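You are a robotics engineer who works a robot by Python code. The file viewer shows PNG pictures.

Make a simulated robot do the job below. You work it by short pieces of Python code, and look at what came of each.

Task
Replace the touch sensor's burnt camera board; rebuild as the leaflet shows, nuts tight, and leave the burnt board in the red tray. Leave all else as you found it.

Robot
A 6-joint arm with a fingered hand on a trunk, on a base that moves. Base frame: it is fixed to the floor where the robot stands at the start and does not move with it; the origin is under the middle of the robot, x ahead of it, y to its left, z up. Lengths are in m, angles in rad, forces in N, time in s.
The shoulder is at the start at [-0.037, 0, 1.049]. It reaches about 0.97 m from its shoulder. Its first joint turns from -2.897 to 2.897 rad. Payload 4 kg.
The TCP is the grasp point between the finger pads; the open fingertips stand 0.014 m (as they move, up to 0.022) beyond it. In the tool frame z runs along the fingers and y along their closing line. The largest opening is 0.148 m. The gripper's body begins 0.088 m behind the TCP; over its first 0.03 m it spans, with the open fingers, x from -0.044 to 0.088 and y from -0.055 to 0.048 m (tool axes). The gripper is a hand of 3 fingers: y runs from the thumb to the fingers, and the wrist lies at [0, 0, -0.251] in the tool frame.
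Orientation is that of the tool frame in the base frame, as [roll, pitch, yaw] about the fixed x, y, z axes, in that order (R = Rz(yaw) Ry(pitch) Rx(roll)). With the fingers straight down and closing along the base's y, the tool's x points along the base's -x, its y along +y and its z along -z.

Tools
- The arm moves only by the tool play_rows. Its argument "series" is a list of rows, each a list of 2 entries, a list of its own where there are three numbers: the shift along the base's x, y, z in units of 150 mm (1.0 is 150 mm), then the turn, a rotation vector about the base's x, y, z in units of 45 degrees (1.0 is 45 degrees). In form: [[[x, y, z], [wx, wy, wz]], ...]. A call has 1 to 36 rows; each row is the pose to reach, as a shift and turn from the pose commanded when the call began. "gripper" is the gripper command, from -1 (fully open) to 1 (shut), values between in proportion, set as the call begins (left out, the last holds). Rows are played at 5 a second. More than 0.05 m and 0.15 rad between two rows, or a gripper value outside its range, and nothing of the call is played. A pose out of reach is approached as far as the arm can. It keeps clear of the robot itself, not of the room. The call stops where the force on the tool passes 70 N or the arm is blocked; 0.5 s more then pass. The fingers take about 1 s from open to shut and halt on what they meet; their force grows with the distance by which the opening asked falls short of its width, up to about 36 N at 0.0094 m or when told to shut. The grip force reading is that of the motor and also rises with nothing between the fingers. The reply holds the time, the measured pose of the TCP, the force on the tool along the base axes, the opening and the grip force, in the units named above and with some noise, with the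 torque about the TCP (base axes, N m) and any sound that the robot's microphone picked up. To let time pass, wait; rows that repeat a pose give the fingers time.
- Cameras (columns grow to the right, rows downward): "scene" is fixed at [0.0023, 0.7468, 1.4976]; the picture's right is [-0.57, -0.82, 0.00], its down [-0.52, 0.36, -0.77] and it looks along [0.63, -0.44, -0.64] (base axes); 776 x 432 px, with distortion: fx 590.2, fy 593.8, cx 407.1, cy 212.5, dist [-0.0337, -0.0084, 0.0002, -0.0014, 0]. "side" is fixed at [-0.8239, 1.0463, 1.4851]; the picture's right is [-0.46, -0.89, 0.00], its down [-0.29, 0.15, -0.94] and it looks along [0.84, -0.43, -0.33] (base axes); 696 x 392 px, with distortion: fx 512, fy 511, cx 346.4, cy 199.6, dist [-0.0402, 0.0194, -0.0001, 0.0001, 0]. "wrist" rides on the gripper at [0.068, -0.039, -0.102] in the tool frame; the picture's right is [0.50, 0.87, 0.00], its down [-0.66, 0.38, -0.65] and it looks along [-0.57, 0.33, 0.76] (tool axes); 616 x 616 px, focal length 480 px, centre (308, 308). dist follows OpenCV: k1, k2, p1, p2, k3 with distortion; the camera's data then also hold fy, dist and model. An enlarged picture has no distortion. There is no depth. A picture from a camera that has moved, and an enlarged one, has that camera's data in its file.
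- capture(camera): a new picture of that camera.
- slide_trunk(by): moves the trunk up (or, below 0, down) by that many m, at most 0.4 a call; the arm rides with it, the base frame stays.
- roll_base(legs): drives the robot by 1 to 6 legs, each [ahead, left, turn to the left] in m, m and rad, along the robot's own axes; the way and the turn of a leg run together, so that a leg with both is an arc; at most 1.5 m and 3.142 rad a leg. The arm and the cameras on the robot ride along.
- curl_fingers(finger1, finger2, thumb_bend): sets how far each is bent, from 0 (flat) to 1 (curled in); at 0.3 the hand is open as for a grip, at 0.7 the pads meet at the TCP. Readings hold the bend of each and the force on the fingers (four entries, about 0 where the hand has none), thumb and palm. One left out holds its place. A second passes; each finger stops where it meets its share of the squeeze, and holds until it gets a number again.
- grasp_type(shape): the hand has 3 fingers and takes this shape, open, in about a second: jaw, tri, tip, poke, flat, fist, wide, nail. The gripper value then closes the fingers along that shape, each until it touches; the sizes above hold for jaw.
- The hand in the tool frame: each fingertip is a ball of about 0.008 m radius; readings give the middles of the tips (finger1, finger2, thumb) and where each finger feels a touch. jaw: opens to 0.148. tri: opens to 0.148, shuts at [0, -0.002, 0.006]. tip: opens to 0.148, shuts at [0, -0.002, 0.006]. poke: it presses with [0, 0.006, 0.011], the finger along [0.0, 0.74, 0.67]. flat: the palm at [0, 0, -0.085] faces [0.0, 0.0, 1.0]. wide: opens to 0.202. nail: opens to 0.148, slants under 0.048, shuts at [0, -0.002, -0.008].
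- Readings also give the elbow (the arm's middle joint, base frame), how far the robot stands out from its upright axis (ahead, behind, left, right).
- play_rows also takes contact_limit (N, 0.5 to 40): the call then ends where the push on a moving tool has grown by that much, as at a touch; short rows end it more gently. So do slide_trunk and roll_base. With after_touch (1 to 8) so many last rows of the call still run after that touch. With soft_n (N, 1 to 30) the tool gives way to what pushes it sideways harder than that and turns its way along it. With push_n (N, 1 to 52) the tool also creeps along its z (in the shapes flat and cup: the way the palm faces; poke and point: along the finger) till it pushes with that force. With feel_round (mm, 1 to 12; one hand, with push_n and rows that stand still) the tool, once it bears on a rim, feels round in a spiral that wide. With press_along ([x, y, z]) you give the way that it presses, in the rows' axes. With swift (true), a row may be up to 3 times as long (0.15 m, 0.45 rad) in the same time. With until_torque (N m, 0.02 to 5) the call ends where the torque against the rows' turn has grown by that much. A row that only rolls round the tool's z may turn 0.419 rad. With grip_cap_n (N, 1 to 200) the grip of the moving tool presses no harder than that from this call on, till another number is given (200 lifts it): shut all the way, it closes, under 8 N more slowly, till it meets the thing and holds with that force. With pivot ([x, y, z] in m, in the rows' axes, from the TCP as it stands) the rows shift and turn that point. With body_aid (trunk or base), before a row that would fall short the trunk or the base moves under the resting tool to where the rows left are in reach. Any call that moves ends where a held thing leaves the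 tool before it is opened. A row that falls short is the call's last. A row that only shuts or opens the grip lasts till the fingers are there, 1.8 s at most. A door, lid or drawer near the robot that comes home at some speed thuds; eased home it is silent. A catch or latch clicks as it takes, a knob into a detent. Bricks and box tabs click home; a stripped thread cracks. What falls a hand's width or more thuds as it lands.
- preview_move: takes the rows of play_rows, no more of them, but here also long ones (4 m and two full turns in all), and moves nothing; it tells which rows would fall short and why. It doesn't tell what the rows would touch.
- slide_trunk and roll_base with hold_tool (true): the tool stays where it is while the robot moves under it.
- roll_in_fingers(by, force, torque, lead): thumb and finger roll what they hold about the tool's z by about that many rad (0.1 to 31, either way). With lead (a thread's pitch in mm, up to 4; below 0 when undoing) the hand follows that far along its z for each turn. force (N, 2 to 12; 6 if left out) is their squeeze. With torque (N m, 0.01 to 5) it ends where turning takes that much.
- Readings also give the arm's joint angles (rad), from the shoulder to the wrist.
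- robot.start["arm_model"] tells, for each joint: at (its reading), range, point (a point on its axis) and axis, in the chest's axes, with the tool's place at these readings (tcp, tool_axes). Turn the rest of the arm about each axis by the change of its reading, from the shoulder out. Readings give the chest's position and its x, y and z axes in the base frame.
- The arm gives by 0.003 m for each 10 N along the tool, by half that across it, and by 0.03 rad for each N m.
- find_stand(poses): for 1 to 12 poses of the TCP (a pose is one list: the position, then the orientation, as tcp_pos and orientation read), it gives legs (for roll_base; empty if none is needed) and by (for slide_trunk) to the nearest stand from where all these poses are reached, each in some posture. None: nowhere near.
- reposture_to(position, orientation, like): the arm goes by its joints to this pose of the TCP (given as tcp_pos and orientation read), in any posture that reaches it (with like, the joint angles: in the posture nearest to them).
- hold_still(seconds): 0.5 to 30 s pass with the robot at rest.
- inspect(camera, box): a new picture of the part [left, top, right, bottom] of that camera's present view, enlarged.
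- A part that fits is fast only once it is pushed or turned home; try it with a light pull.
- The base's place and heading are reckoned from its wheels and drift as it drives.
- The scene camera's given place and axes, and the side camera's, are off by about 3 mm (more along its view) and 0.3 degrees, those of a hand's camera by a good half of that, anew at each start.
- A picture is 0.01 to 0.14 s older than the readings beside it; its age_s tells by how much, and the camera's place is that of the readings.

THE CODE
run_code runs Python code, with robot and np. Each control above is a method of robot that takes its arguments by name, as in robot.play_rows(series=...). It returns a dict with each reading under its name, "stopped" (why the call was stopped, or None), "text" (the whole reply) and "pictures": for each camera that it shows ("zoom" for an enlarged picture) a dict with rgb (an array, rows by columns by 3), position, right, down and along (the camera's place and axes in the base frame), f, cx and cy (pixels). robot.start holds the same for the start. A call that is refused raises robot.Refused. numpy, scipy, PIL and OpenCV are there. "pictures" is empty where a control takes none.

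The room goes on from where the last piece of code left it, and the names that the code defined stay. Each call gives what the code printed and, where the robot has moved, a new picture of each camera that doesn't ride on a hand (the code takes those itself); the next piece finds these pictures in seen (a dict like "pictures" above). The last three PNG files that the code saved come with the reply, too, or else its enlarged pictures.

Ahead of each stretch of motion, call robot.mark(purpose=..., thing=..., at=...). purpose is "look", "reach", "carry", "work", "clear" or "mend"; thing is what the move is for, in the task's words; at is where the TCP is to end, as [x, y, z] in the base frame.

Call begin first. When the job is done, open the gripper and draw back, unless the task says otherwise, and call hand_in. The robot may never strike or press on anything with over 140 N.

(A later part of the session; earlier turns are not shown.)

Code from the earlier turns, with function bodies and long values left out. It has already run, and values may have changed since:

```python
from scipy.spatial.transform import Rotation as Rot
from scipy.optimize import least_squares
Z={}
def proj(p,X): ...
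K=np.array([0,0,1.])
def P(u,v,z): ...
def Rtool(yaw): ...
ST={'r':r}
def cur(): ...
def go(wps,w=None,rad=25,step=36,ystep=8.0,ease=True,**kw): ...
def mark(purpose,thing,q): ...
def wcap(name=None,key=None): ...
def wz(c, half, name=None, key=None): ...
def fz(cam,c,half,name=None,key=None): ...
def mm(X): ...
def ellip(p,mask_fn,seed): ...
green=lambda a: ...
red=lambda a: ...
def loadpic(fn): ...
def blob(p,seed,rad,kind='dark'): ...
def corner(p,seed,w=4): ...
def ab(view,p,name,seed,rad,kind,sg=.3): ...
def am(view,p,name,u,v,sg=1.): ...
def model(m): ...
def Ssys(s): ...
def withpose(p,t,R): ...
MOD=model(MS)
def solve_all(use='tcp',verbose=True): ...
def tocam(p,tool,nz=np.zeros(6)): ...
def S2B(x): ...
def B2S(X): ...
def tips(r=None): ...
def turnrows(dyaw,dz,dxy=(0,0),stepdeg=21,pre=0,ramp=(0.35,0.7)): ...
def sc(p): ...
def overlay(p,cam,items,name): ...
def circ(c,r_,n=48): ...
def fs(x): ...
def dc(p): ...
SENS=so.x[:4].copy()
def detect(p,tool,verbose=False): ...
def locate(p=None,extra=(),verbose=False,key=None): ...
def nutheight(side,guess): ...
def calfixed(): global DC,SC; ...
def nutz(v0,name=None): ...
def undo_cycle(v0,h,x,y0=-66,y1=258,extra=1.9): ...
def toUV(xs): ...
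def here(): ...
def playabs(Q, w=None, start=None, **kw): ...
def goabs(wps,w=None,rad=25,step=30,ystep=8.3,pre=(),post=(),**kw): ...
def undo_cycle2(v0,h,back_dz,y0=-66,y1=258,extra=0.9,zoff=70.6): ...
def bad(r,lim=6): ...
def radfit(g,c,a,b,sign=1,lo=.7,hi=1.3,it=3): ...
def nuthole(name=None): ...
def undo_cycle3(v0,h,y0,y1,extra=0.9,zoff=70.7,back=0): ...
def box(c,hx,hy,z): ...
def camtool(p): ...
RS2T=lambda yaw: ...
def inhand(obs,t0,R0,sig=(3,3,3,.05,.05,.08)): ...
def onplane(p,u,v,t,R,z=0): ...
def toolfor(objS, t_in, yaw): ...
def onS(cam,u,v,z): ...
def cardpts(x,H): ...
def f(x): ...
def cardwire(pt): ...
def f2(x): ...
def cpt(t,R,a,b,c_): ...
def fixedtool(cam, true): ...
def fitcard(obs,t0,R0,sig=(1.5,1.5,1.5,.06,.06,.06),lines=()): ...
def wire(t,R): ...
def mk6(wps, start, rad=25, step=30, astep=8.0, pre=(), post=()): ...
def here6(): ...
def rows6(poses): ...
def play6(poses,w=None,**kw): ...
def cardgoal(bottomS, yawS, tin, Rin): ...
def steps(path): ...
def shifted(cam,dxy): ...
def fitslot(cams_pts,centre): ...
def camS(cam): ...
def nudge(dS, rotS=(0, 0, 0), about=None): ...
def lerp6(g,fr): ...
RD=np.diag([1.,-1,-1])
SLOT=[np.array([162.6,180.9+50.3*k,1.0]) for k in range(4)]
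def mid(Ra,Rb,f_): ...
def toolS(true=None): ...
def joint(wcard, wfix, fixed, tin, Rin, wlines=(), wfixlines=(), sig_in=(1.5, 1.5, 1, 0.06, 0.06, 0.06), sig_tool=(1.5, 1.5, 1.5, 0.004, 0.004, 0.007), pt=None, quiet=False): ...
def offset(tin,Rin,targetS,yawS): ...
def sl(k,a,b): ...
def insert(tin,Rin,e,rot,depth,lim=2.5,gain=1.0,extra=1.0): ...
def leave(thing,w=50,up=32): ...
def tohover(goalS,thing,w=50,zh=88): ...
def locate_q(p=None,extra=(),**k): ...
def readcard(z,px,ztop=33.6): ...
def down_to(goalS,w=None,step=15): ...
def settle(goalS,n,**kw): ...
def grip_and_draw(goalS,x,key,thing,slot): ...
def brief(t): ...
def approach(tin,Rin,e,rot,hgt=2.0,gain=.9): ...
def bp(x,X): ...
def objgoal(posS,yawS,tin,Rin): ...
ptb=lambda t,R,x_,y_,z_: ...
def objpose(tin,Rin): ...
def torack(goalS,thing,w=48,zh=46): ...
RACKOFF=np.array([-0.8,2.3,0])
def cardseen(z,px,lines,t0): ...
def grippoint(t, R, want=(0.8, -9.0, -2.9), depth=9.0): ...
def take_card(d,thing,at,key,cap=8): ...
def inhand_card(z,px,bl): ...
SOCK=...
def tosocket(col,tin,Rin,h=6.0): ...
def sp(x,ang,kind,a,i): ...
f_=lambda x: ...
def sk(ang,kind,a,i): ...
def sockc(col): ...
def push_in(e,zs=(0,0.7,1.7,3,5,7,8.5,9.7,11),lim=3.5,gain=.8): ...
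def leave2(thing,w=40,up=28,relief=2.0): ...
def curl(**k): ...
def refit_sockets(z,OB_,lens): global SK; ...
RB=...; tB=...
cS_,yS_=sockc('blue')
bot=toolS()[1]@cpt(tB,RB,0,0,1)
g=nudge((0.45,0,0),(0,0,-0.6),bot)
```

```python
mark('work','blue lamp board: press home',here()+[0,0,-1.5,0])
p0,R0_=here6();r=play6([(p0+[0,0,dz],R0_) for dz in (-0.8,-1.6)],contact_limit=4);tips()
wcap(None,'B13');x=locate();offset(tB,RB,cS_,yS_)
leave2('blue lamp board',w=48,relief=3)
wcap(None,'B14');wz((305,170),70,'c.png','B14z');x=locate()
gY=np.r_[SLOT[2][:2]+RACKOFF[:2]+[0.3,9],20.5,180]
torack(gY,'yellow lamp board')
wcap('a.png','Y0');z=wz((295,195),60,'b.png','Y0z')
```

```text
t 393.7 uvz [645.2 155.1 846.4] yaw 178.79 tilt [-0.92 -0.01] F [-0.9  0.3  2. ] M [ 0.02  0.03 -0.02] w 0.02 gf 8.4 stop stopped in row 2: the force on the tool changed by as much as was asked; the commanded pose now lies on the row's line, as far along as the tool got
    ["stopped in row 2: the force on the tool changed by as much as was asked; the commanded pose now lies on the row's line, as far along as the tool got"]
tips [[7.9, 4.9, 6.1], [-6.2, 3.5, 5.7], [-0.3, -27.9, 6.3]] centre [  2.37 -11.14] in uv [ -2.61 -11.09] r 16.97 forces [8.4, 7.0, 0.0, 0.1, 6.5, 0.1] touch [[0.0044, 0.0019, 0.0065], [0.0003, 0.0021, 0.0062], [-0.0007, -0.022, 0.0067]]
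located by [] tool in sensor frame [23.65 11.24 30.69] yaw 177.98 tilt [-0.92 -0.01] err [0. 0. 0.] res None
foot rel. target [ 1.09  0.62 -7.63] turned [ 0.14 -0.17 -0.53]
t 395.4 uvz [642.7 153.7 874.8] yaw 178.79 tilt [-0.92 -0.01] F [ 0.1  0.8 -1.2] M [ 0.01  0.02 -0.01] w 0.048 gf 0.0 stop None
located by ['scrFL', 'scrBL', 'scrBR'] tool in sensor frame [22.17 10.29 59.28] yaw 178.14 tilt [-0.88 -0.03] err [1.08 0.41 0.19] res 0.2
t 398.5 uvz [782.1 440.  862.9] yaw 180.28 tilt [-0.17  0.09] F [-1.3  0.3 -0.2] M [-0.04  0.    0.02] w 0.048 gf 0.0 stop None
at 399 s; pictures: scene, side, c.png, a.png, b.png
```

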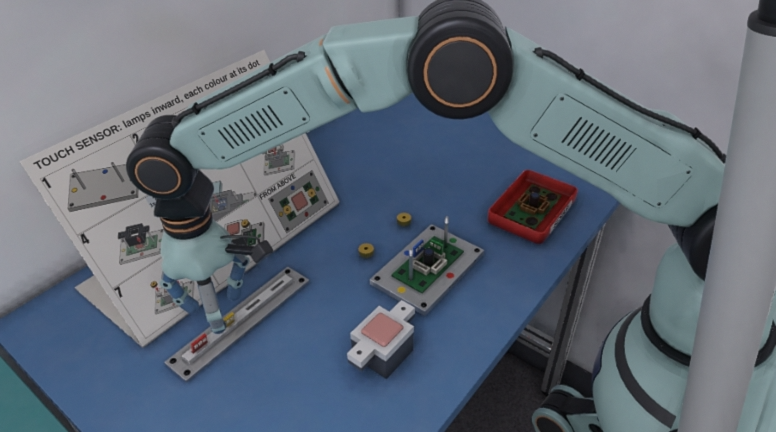

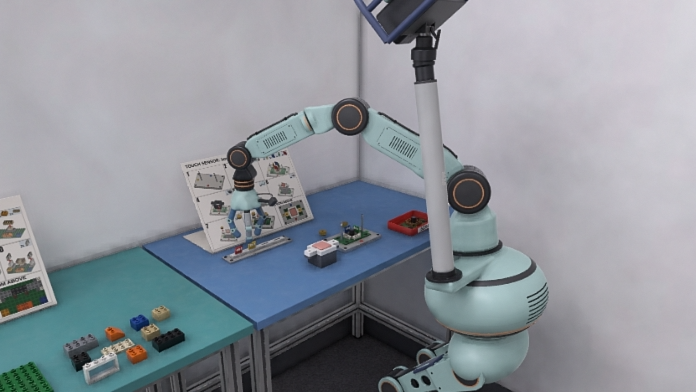

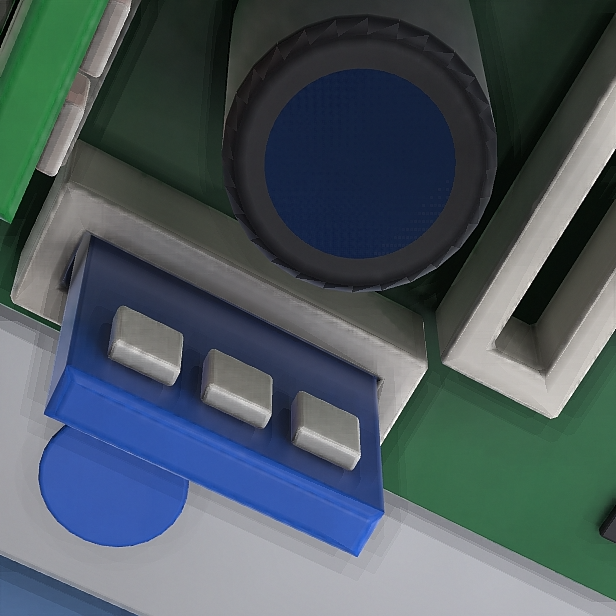

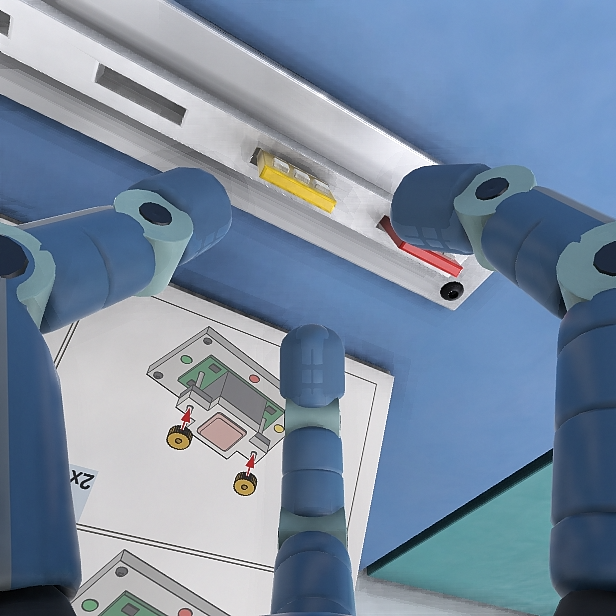

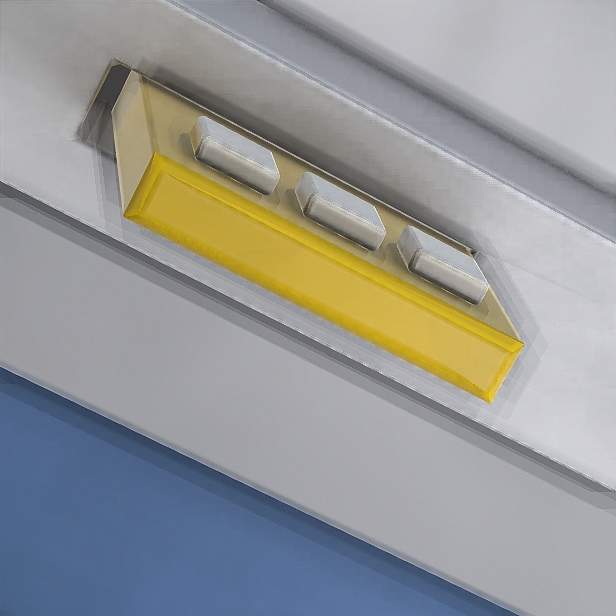

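```python
def seen_slot(obs):
    # the tool's place in the rack's frame from slot corners in the wrist pictures
    tb,Rb=toolS(cur())
    def f(x):
        RT=Rot.from_rotvec(x[3:]).as_matrix()@Rb
        return np.r_[x/[3,4,1,.004,.004,.007],np.concatenate([(proj(camtool(p),RT.T@(X-tb-x[:3]))-[u+.5,v+.5])/sg for p,X,u,v,sg in obs])]
    so=least_squares(f,np.zeros(6),x_scale=[1,1,1,.01,.01,.01],loss='soft_l1');x=so.x
    o,Rs=Ssys(SENS);ST['true']=(o+Rs@(tb+x[:3])/1000,Rs@Rot.from_rotvec(x[3:]).as_matrix()@Rb);print('tool',(tb+x[:3]).round(2),'err',x[:3].round(2),so.fun[6:].round(1))
zz,pf=Z['Y0z'],Z['Y0']
seen_slot([(zz,sl(2,-1,-1),116,60,2),(zz,sl(2,-1,1),474,249,2),(zz,sl(2,1,-1),80,135,3),(pf,sl(1,-1,-1),100,63,1),(pf,sl(1,-1,1),187,108,1),(pf,sl(1,1,1),181,125,1),(pf,sl(1,1,-1),95,81,1)])
cw=camtool(zz)
t_,R_=fitcard([(cw,X,u,v,1.5) for X,(u,v) in zip(((-1,1,0),(-1,-1,0),(1,-1,0),(1,1,0)),[(123,216),(491,404),(524,345),(156,153)])],np.array([5,-9,24.]),Rot.from_euler('y',-12,degrees=True).as_matrix()@RD,sig=(4,4,1,.1,.2,.05),lines=[(cw,(1,1,0),(1,1,1),139,76,1.5),(cw,(1,-1,0),(1,-1,1),474,252,1.5)])
tt,RT=toolS();print('top',tt+RT@t_-SLOT[2],'foot',tt+RT@cpt(t_,R_,0,0,1)-SLOT[2],np.degrees(Rot.from_matrix(RT@R_@Rot.from_euler('z',np.pi).as_matrix()).as_rotvec()))
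```

```text
tool [163.85 290.75  48.78] err [-0.77 -3.39  1.59] [ 1.3 -0.  -0.  -0.2 -0.2  0.7 -0.  -0.5 -1.2  0.1 -1.6 -0.2  0.1  0.2]
card top centre [ 7.87 -9.11 23.94] moved [ 2.87 -0.11 -0.06] turned deg [1.9 0.2 0.4] sd [0.25 0.12 0.55] [0.9 0.9 0.5] 
 res [-0.1  0.9 -0.8 -0.   0.7 -0.2 -0.  -0.6 -0.3  0.2]
top [-6.7738  0.2369 23.8598] foot [-1.0123 -0.7867 -4.2373] [ -1.9874 -11.5957  -0.6954]
at 399 s; pictures: none, as the robot has not moved
```

```python
tt,RT=toolS();d=np.array([SLOT[2][0]+0.3-tt[0],SLOT[2][1]+8.6-tt[1],-(t_[2]+2.9)]);print(d)
g=nudge(d);p0,R0_=here6()
r=play6(mk6([(np.r_[g[0][:2],p0[2]-10],R0_),g],(p0,R0_),rad=8,step=12))
wcap('a.png','Y1');z=wz((290,235),70,'b.png','Y1z')
```

```text
[ -0.9457  -0.6549 -26.8411]
t 399.6 uvz [778.7 438.4 835.1] yaw 180.28 tilt [-0.17  0.09] F [-0.2  0.7 -0.8] M [0.03 0.01 0.  ] w 0.048 gf 0.0 stop None
at 400 s; pictures: scene, side, a.png, b.png
```

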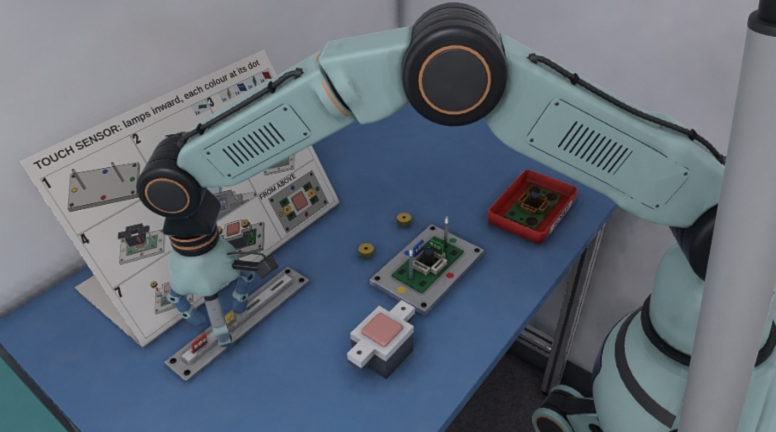

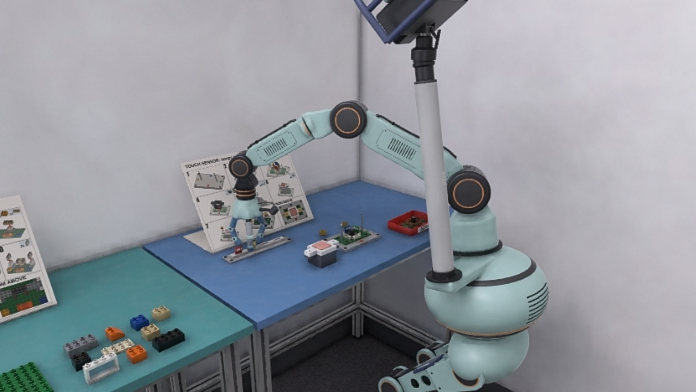

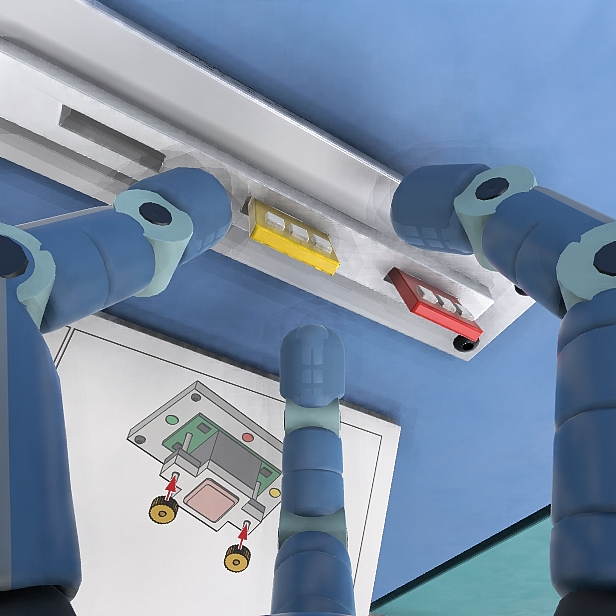

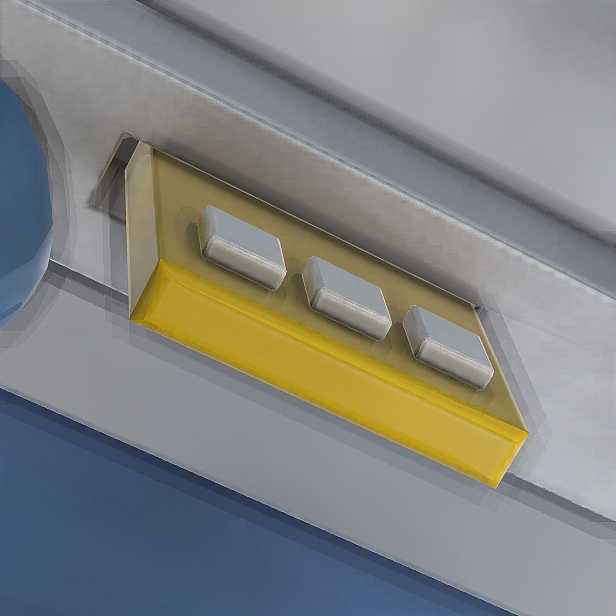

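```python
curl(finger1=0.685,finger2=0.69)
p0,R0_=here6();r=play6([(p0,R0_)]*6);tips()
wcap('a.png','Y2');z=wz((290,235),70,'b.png','Y2z')
```

```text
t 400.9 uvz [778.9 438.2 835.5] yaw 180.28 tilt [-0.17  0.09] F [ 0.5  1.  -0.1] M [ 0.02  0.   -0.04] w 0.0332 gf 0.0 stop None
[0.61, 0.6, 0.57]
tips [[20.9, 12.7, 9.5], [-21.8, 11.8, 9.2], [0.1, -31.3, 5.3]] centre [-0.1  -4.29] in uv [ 0.12 -4.29] r 27.01 forces [0.0, 0.0, 0.0, 0.0, 0.0, 0.1] touch None
t 402.2 uvz [778.9 438.2 835.5] yaw 180.28 tilt [-0.17  0.09] F [0.1 0.1 0.1] M [-0.01 -0.02 -0.01] w 0.0241 gf 0.1 stop None
    ['mean force: [0.01, 0.28, -0.01]']
tips [[9.8, 5.8, 5.6], [-9.0, 4.7, 6.1], [0.1, -31.3, 5.3]] centre [  1.4  -11.82] in uv [ -1.34 -11.83] r 19.52 forces [0.1, 0.2, 0.0, 0.0, 0.0, 0.0] touch None
at 402 s; pictures: scene, side, a.png, b.png
```

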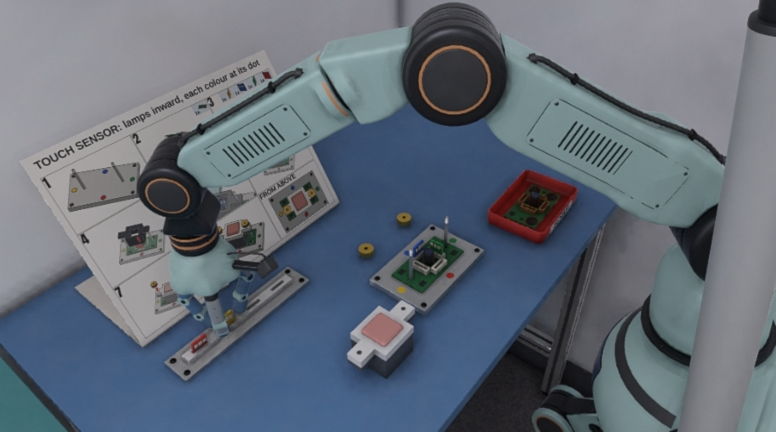

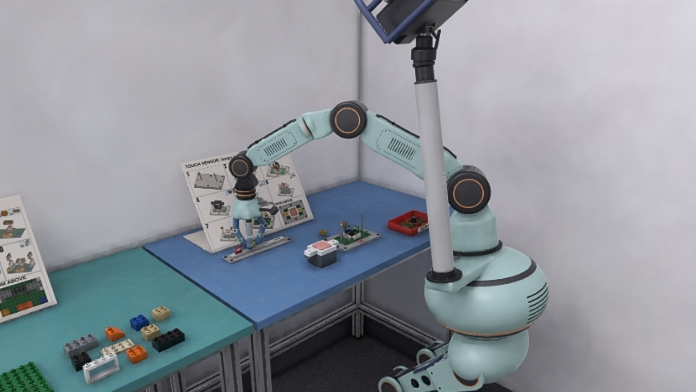

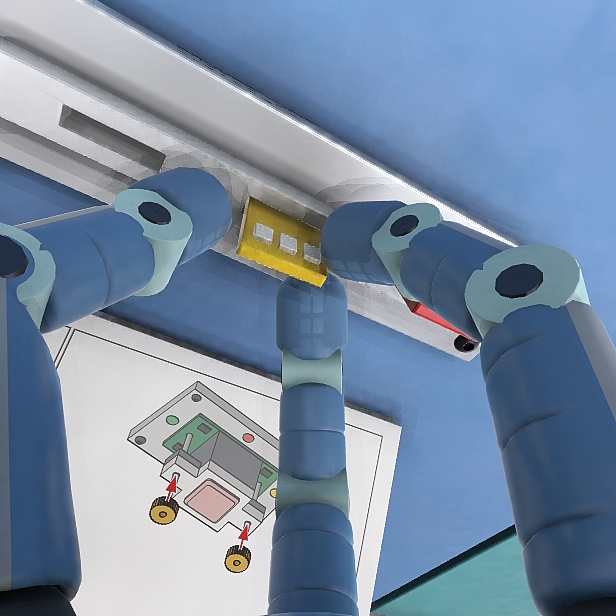

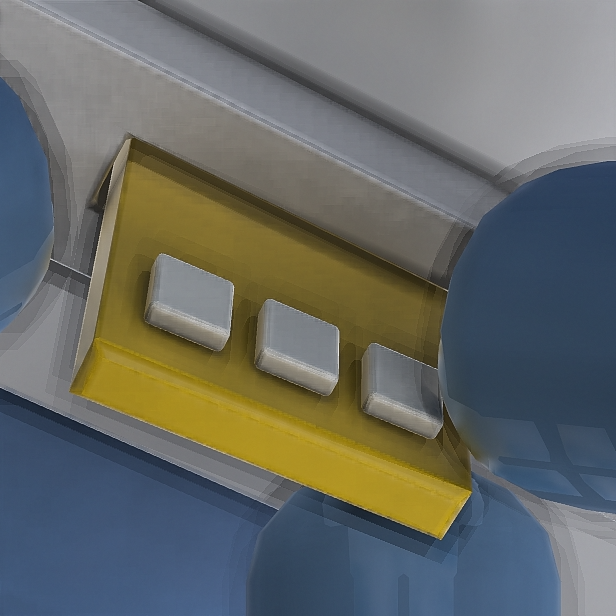

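```python
def shut_and_lift(thing,at,key,cap=8):
    p0,R0_=here6();r=play6([(p0,R0_)]*5,w=0,grip_cap_n=cap);tips();T=np.array(r['fingertips'])*1000
    ok=min(r['finger forces'][i] for i in(0,1,4))>2 and not bad(r,3) and abs(T[0,0]+T[1,0])<4.5
    if ok:
        mark('carry',thing,toUV(at));r=play6([(p0+[0,0,dz],R0_) for dz in (0.7,2.5,5,9,15)]);tips()
    else: print('CHECK')
    wcap('a.png',key);wz((290,235),70,'b.png',key+'z');return ok
shut_and_lift('yellow lamp board: into the socket at the yellow dot',[-10,21.5,30,270],'Y3')
```

```text
t 404.0 uvz [778.9 438.4 835.4] yaw 180.28 tilt [-0.17  0.09] F [0.1 0.6 0.2] M [0.04 0.02 0.03] w 0.019 gf 7.9 stop None
    ['mean force: [-0.17, 0.53, 0.26]']
tips [[7.6, 4.2, 5.9], [-6.5, 4.0, 5.2], [0.1, -27.2, 5.4]] centre [  0.76 -10.76] in uv [ -0.71 -10.77] r 16.45 forces [8.8, 7.5, 0.1, 0.1, 6.7, 0.1] touch [[0.0027, 0.0021, 0.0064], [-0.0004, 0.003, 0.0048], [0.0006, -0.022, 0.0061]]
t 405.3 uvz [778.7 437.5 851.4] yaw 180.28 tilt [-0.06  0.21] F [ 0.4  0.8 -0.1] M [0.01 0.03 0.  ] w 0.019 gf 8.6 stop None
tips [[7.6, 4.2, 5.9], [-6.5, 4.0, 5.2], [0.1, -27.2, 5.4]] centre [  0.76 -10.76] in uv [ -0.71 -10.77] r 16.45 forces [8.7, 7.6, 0.1, 0.1, 6.9, 0.1] touch [[0.0024, 0.0015, 0.006], [-0.0014, 0.0033, 0.0065], [-0.0009, -0.0218, 0.006]]
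at 405 s; pictures: scene, side, a.png, b.png
```

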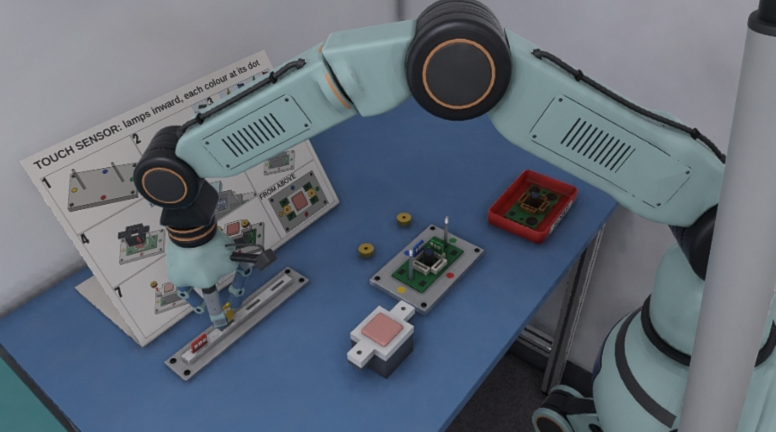

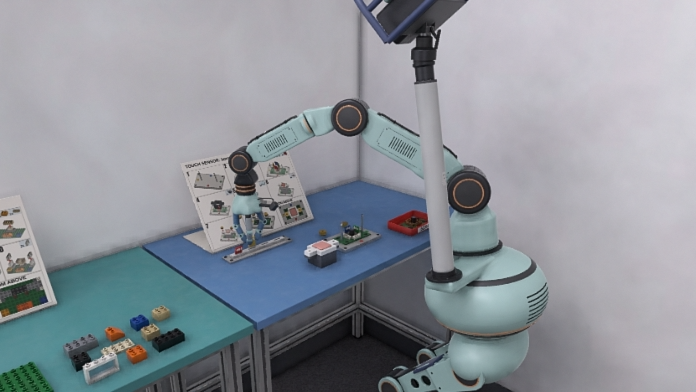

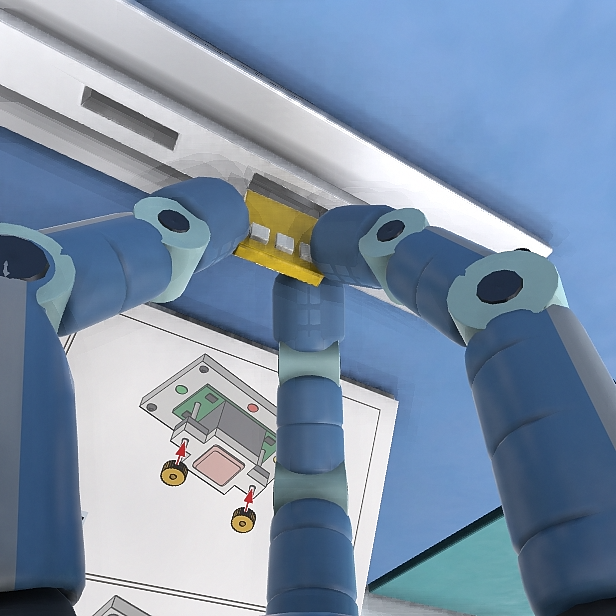

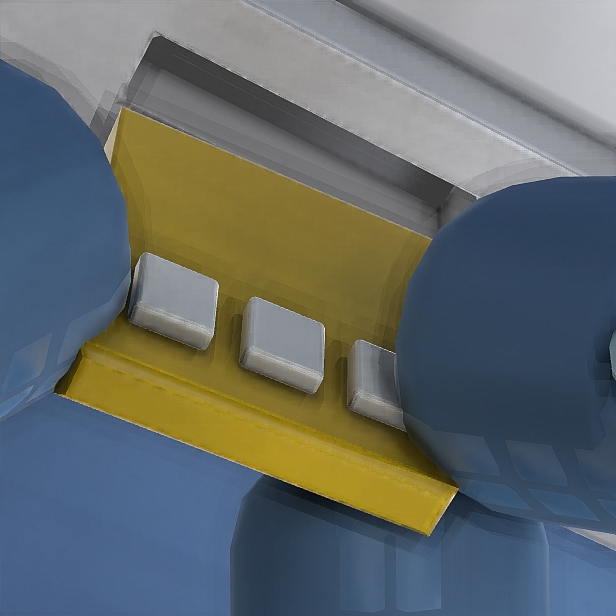

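```python
BOFF=np.array([0.4,0.4,0.15])
tY,RY=inhand_card(Z['Y3z'],[(54,392),(429,537),(459,488),(None,None),(122,107)],(430,238))
g=cardgoal(SOCK['yellow'][0]+BOFF+[0,0,6],270,tY,RY);print(g[0],np.degrees(Rot.from_matrix(g[1]@Rtool(270.8).T).as_rotvec()))
def socketpath(col,tin,Rin,h=6.0):
    c,y=SOCK[col];g=cardgoal(c+BOFF+[0,0,h],y,tin,Rin);p0,R0_=here6();d=(g[0]-p0)[:2];d/=np.linalg.norm(d)
    Rm=lambda f_: Rot.from_rotvec(K*np.radians((y-180)*f_)).as_matrix()@mid(R0_,Rot.from_rotvec(K*np.radians(180-y)).as_matrix()@g[1],f_)
    return mk6([(p0+np.r_[d*5,35],Rm(.03)),(np.r_[p0[:2]+d*70,912],Rm(.3)),(np.r_[g[0][:2]-d*90,922],Rm(.7)),(np.r_[g[0][:2],920],g[1]),(g[0]+[0,0,18],g[1]),g],(p0,R0_),rad=20,step=28,astep=7.3)
path=socketpath('yellow',tY,RY);print(len(path),robot.preview_move(series=rows6(path))['text'])
print(np.array([B2S(P(*(p_[0]/1000))) for p_ in path]).round(0))
```

```text
card top centre [-0.35 -9.87 -3.73] moved [-0.35 -1.87 -0.73] turned deg [ 0.1 -1.3 -3.9] sd [0.26 0.14 0.39] [0.3 0.3 0.3] 
 res [-0.1  0.4 -0.2 -0.2  0.2 -0.2  0.2 -0.4 -0.4]
[611.9252 164.8706 859.2437] [-1.2178 -0.3168 -3.9239]
18 every row is in reach
fingertips at the last pose, as now bent (base frame): [[0.529, 0.337, 0.852], [0.526, 0.352, 0.851], [0.556, 0.353, 0.851]]
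[[162. 289.  49.]
 [157. 281.  71.]
 [150. 269.  79.]
 [139. 253.  87.]
 [128. 235.  94.]
 [114. 214.  98.]
 [100. 192.  99.]
 [ 85. 169. 101.]
 [ 71. 147. 103.]
 [ 57. 124. 104.]
 [ 42. 102. 106.]
 [ 28.  80. 106.]
 [ 15.  60. 105.]
 [  2.  39. 105.]
 [ -7.  25.  98.]
 [ -9.  21.  72.]
 [ -9.  21.  53.]
 [ -9.  21.  44.]]
at 405 s; pictures: scene, side
```

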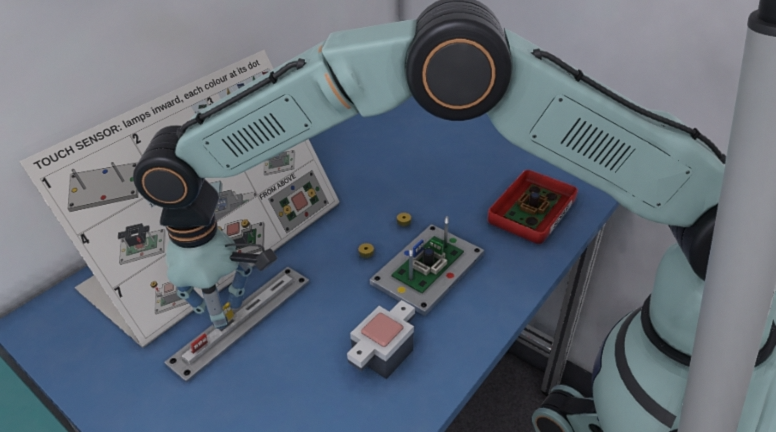

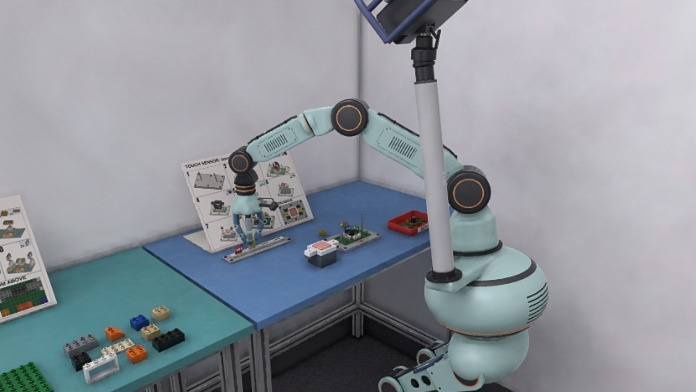

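```python
r=play6(path);tips()
wcap(None,'Y4');x=locate();wz((290,225),70,'b.png','Y4z');z=wz((320,115),112,'a.png','Y4k');fz('side',(622,160,840),12,'c.png','Y4d')
```

```text
t 409.3 uvz [608.8 168.  859.2] yaw 267.03 tilt [-0.38 -1.07] F [ 0.7  0.5 -0.5] M [-0.02 -0.02 -0.02] w 0.0192 gf 8.0 stop None
tips [[7.9, 5.1, 5.9], [-7.1, 4.4, 5.5], [-0.2, -25.6, 5.1]] centre [ 1.07 -9.52] in uv [ 9.45 -1.56] r 16.13 forces [9.1, 7.6, 0.0, 0.1, 6.3, 0.0] touch [[0.0032, 0.0017, 0.0062], [-0.0014, 0.0029, 0.0065], [0.0, -0.0216, 0.0047]]
located by ['red', 'blue'] tool in sensor frame [-12.01  23.37  43.01] yaw 266.35 tilt [-0.35 -1.09] err [ 0.55 -1.33 -0.49] res 0.1
at 409 s; pictures: scene, side, b.png, a.png, c.png
```

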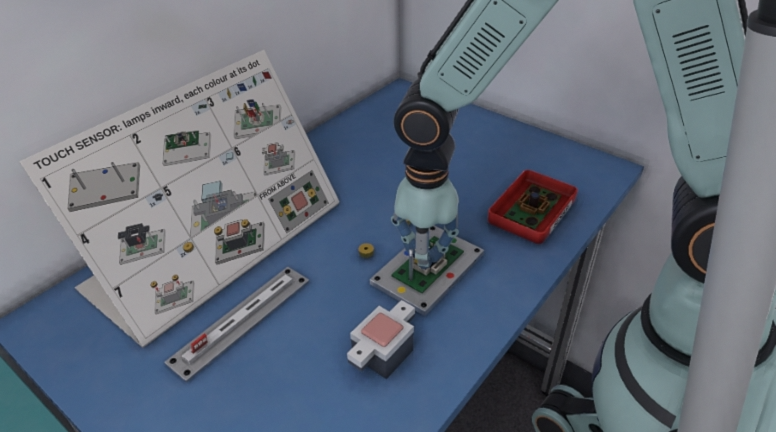

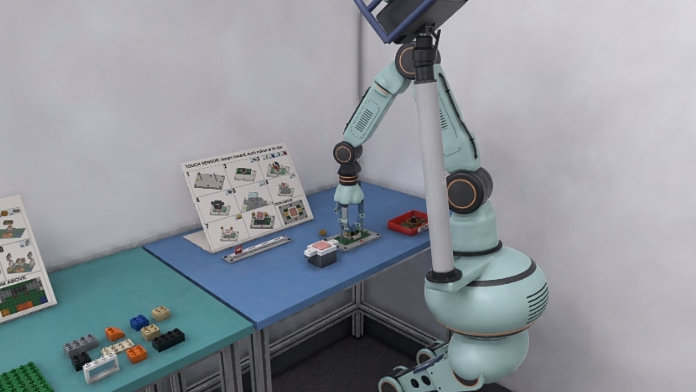

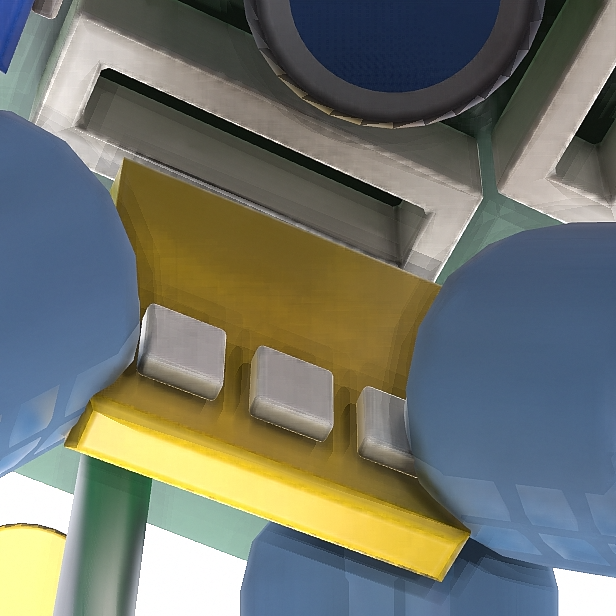

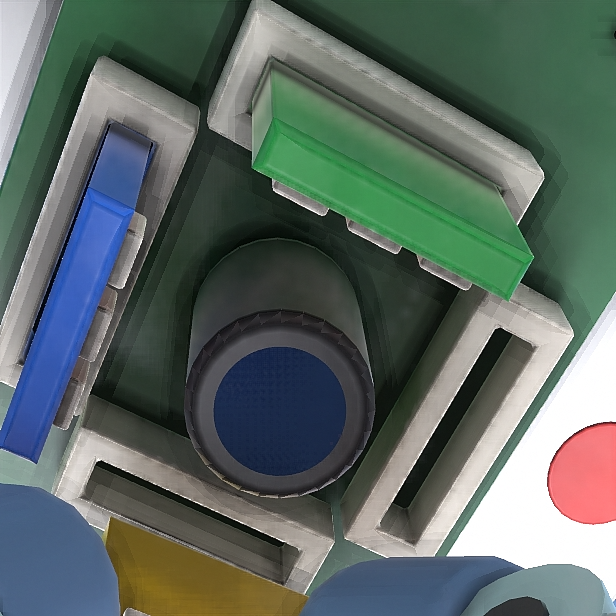

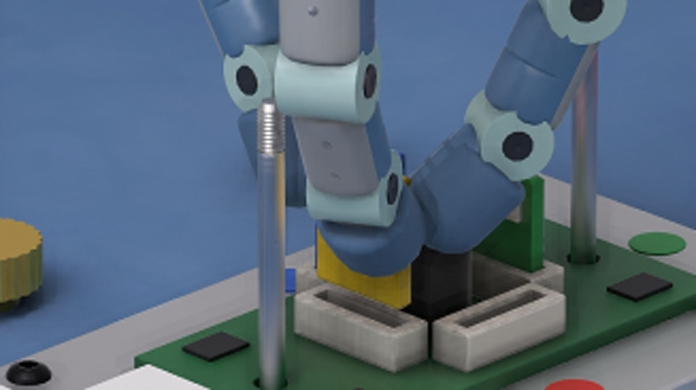

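```python
OB3=[(270,'o',1,0,207,123),(270,'o',-1,1,543,175),(0,'o',-1,0,200,117),(180,'o',1,1,575,335),(180,'s',1,0,499,324),(180,'s',1,1,535,345),(180,'o',-1,0,345,538),(90,'s',-1,0,98,459),(90,'s',1,0,303,547),(90,'o',1,0,335,541)]
refit_sockets(Z['Y4k'],OB3,(280,411))
zz=Z['Y4z'];pf=Z['Y4']
wf=[(Z['Y4k'],sk(*o[:4]),o[4],o[5],2) for o in OB3]+[(zz,sk(90,'s',-1,0),103,66,2),(zz,sk(90,'s',1,0),431,210,2),(zz,sk(90,'o',1,0),485,195,2),(zz,sk(90,'s',-1,1),76,126,3),(zz,sk(90,'s',1,1),402,266,3)]+[(p_,MOD[n],u-.5,v-.5,sg) for p_,n,u,v,sg in detect(pf,pf['tool'])]
tY,RY=joint([(zz,(-1,1,0),65,445,1.5),(zz,(-1,-1,0),442,582,1.5),(zz,(1,-1,0),471,533,1.5),(zz,(1,1,0),92,397,2),(zz,(1,1,1),124,157,1.5)],wf,
 [(camS(dc(Z['Y4d'])),[(sk(90,'o',-1,1),296,297),(sk(90,'o',1,1),410,337),(sk(180,'o',-1,1),463,337),(sk(180,'o',1,1),564,293),((0,48,69),268,101)],[((-1,1,1),318,275),((-1,-1,1),402,309),((1,-1,1),411,304)],2)],
 tY,RY,wlines=[(zz,(1,1,1),(1,-1,1),441,286,1.5)])
cS_,yS_=sockc('yellow');e,rot=offset(tY,RY,cS_,yS_)
if np.abs(e[:2]).max()<5 and e[2]>3:
    bot=toolS()[1]@cpt(tY,RY,0,0,1)
    g=nudge((-e[0]*.95,-e[1]*.95,2.2-e[2]),-rot,bot)
    r=play6(lerp6(g,(.35,.7,.92,1)))
    wcap('a.png','Y5');x=locate();wz((290,225),70,'b.png','Y5z');fz('side',(622,160,840),12,'c.png','Y5d');offset(tY,RY,cS_,yS_)
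```

```text
board at [ 0.15  0.19 -0.13] [ 2.2  2.   1.9 -2.  -3.9 13.  -0.  -0.9 -0.9  0.6  2.8  0.6  0.1 -1.7 -0.7 -0.2 -1.   3.3 -0.9 -1.3  0.6 -0.7]
tool err [ 0.26 -0.65 -0.2 ] [-0.04 -0.04  0.06] in-hand change [ 0.23  0.69 -0.35] [ 1.  -0.3 -0.7] foot sd [0.12 0.14 0.25] 
 res [ 0.1  1.   0.1  0.4  0.8  0.2 -1.1 -2.7  0.  -0.3  0.2  1.1  0.9  0.9 -1.1 -1.9  6.4 -0.1 -0.5 -0.5  0.2  1.3  0.2  0.  -1.  -0.3 -0.2 -0.5  1.6 -0.4 -0.8
  0.1 -0.4 -0.1  0.8 -1.4 -0.2  0.5 -0.3 -0.5 -0.  -0.  -0.2  0.3  0.   0.  -0.  -0.4 -0.  -7.7 -0.4  3.1 -0.4  1.1  1.9  2.  -2.  -0.4  1.2 -2.   0.  -0.
 -0.1]
foot rel. target [-2.66  1.99  5.84] turned [ 0.36 -0.74  1.12]
t 410.5 uvz [612.7 164.9 853.2] yaw 265.94 tilt [-0.58 -1.22] F [-0.2 -1.   0.2] M [-0.02  0.02  0.  ] w 0.0192 gf 7.7 stop None
located by ['red', 'blue'] tool in sensor frame [-8.52 21.09 37.93] yaw 265.31 tilt [-0.57 -1.24] err [ 0.15 -0.4   0.44] res 0.1
foot rel. target [ 0.74 -0.52  0.69] turned [ 0.24 -0.52  0.08]
at 411 s; pictures: scene, side, a.png, b.png, c.png
```

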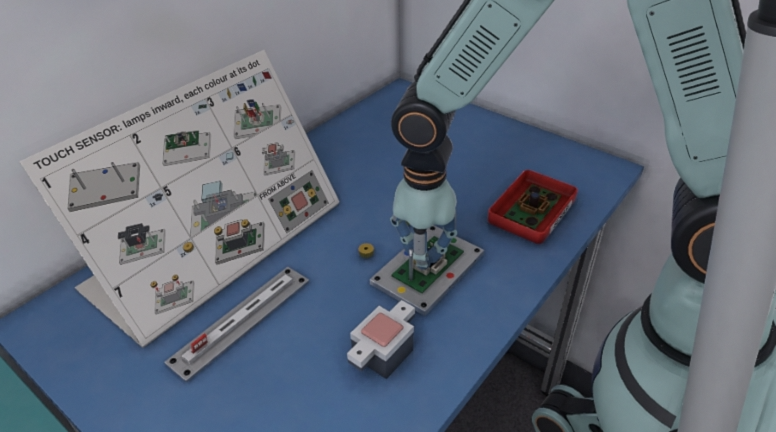

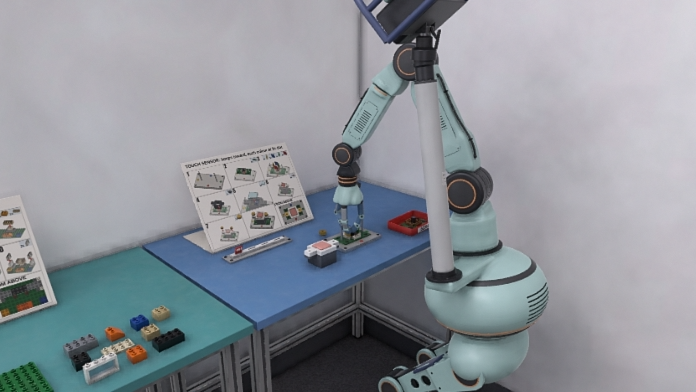

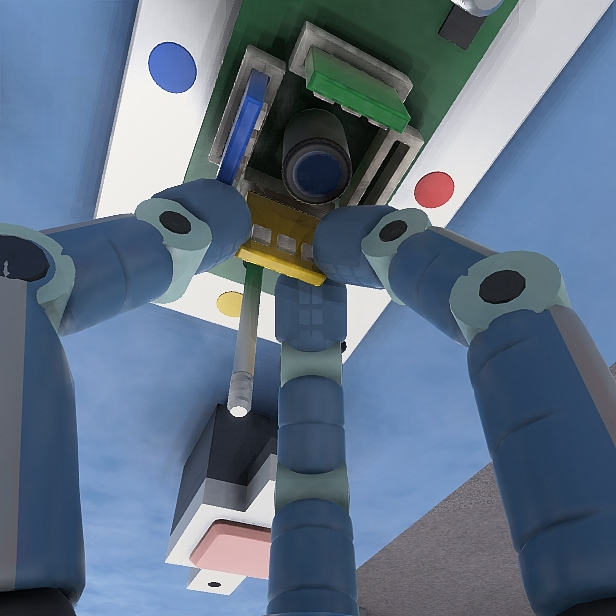

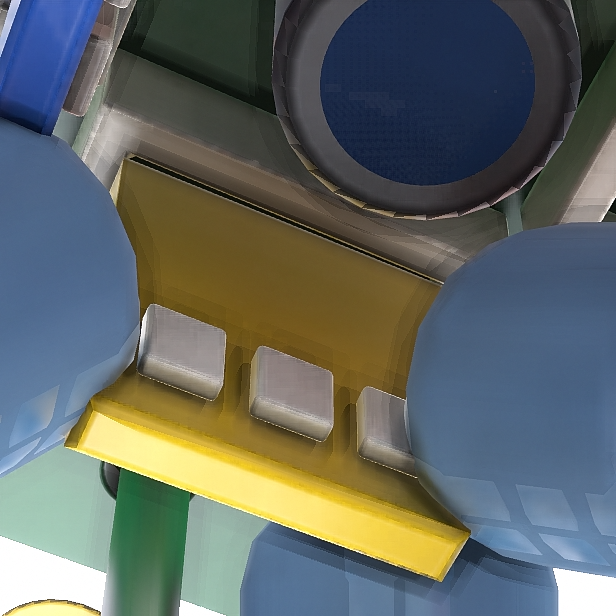

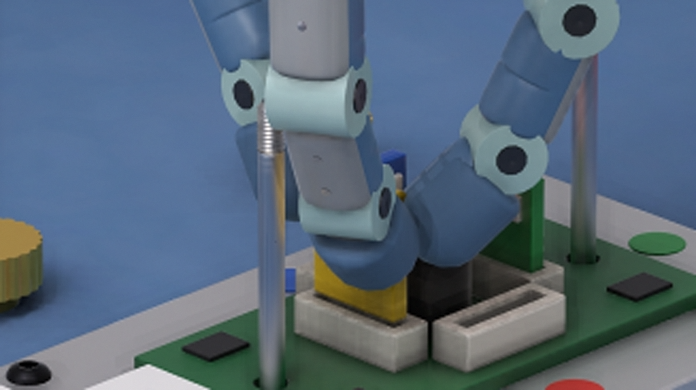

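```python
g=nudge((-0.72,0.38,0))
r=play6([(g[0]+[0,0,dz],g[1]) for dz in (0.3,0,-1.0,-2.3,-4,-6,-8,-9.5,-10.8,-12,-13.2)],contact_limit=5.5);tips()
wcap('a.png','Y6');x=locate();wz((290,225),70,'b.png','Y6z');fz('side',(622,160,840),12,'c.png','Y6d');offset(tY,RY,cS_,yS_)
```

```text
t 413.1 uvz [612.6 166.5 845.7] yaw 265.94 tilt [-0.58 -1.22] F [-0.4  0.2  2. ] M [0.03 0.02 0.  ] w 0.0195 gf 8.2 stop stopped in row 10: the force on the tool changed by as much as was asked; the commanded pose now lies on the row's line, as far along as the tool got
    ["stopped in row 10: the force on the tool changed by as much as was asked; the commanded pose now lies on the row's line, as far along as the tool got"]
tips [[7.9, 5.1, 5.9], [-5.7, 3.7, 5.7], [-0.2, -25.6, 5.1]] centre [ 2.57 -9.91] in uv [ 9.71 -3.27] r 15.93 forces [10.3, 8.9, 0.0, 0.0, 6.0, 0.0] touch [[0.003, 0.0028, 0.0064], [-0.0003, 0.0033, 0.006], [0.0001, -0.0207, 0.0052]]
located by ['red', 'blue'] tool in sensor frame [-8.67 21.8  29.19] yaw 265.26 tilt [-0.56 -1.23] err [ 0.11 -1.31 -0.8 ] res 0.1
foot rel. target [ 0.6   0.17 -8.05] turned [ 0.24 -0.53  0.03]
at 413 s; pictures: scene, side, a.png, b.png, c.png
```

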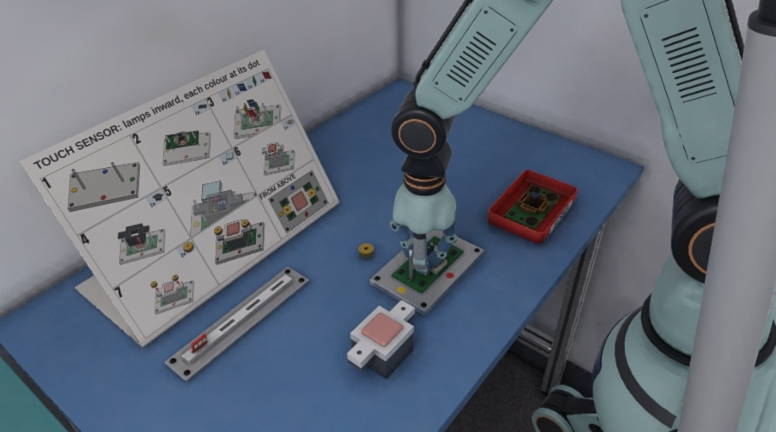

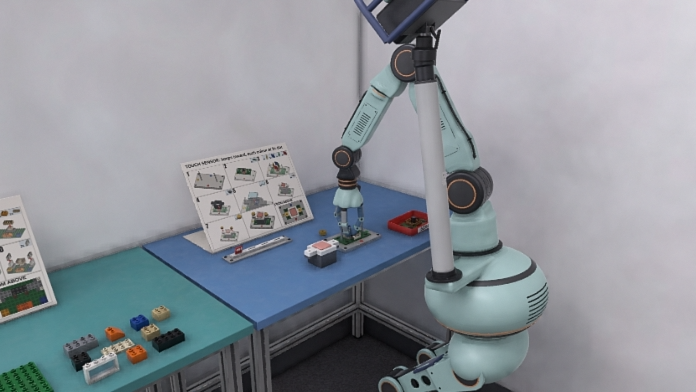

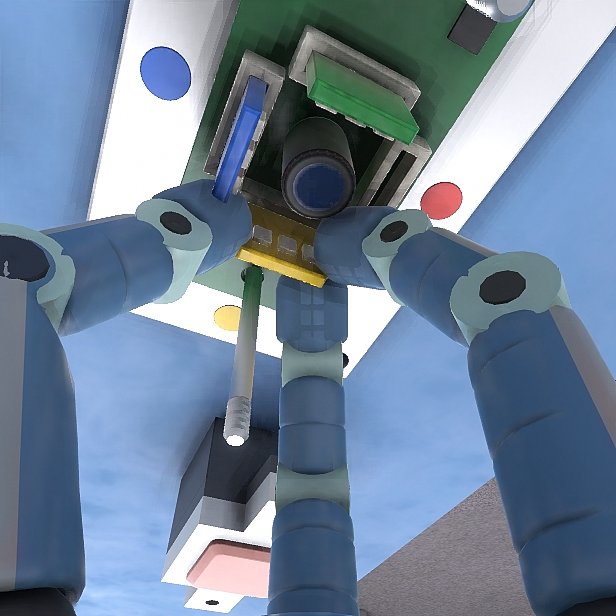

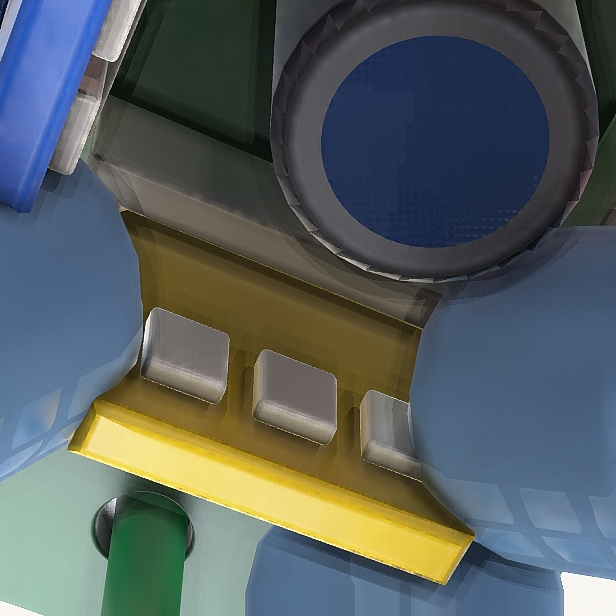

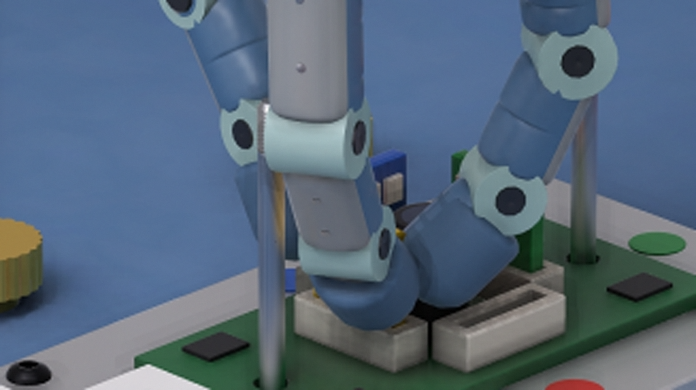

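```python
leave2('yellow lamp board',w=48,relief=1.5)
wcap(None,'Y7');wz((315,140),100,'c.png','Y7z');x=locate()
gR=np.r_[SLOT[3][:2]+[-0.6,3.0]+[0.3,4.8],23.5,180]
torack(gR,'red lamp board')
wcap('a.png','R0');z=wz((302,197),60,'b.png','R0z')
```

```text
t 414.8 uvz [612.3 167.2 874.4] yaw 265.94 tilt [-0.52 -1.23] F [-0.4 -0.6  0.3] M [-0.02 -0.   -0.01] w 0.0503 gf 0.1 stop None
located by ['blue', 'scrFL'] tool in sensor frame [-9.47 21.5  57.76] yaw 265.24 tilt [-0.51 -1.29] err [-0.4  -2.34 -0.93] res 0.2
t 418.8 uvz [780.2 484.2 861. ] yaw 180.68 tilt [-0.18  0.38] F [-0.3 -0.2  0.2] M [0.02 0.05 0.  ] w 0.05 gf 0.0 stop None
at 419 s; pictures: scene, side, c.png, a.png, b.png
```

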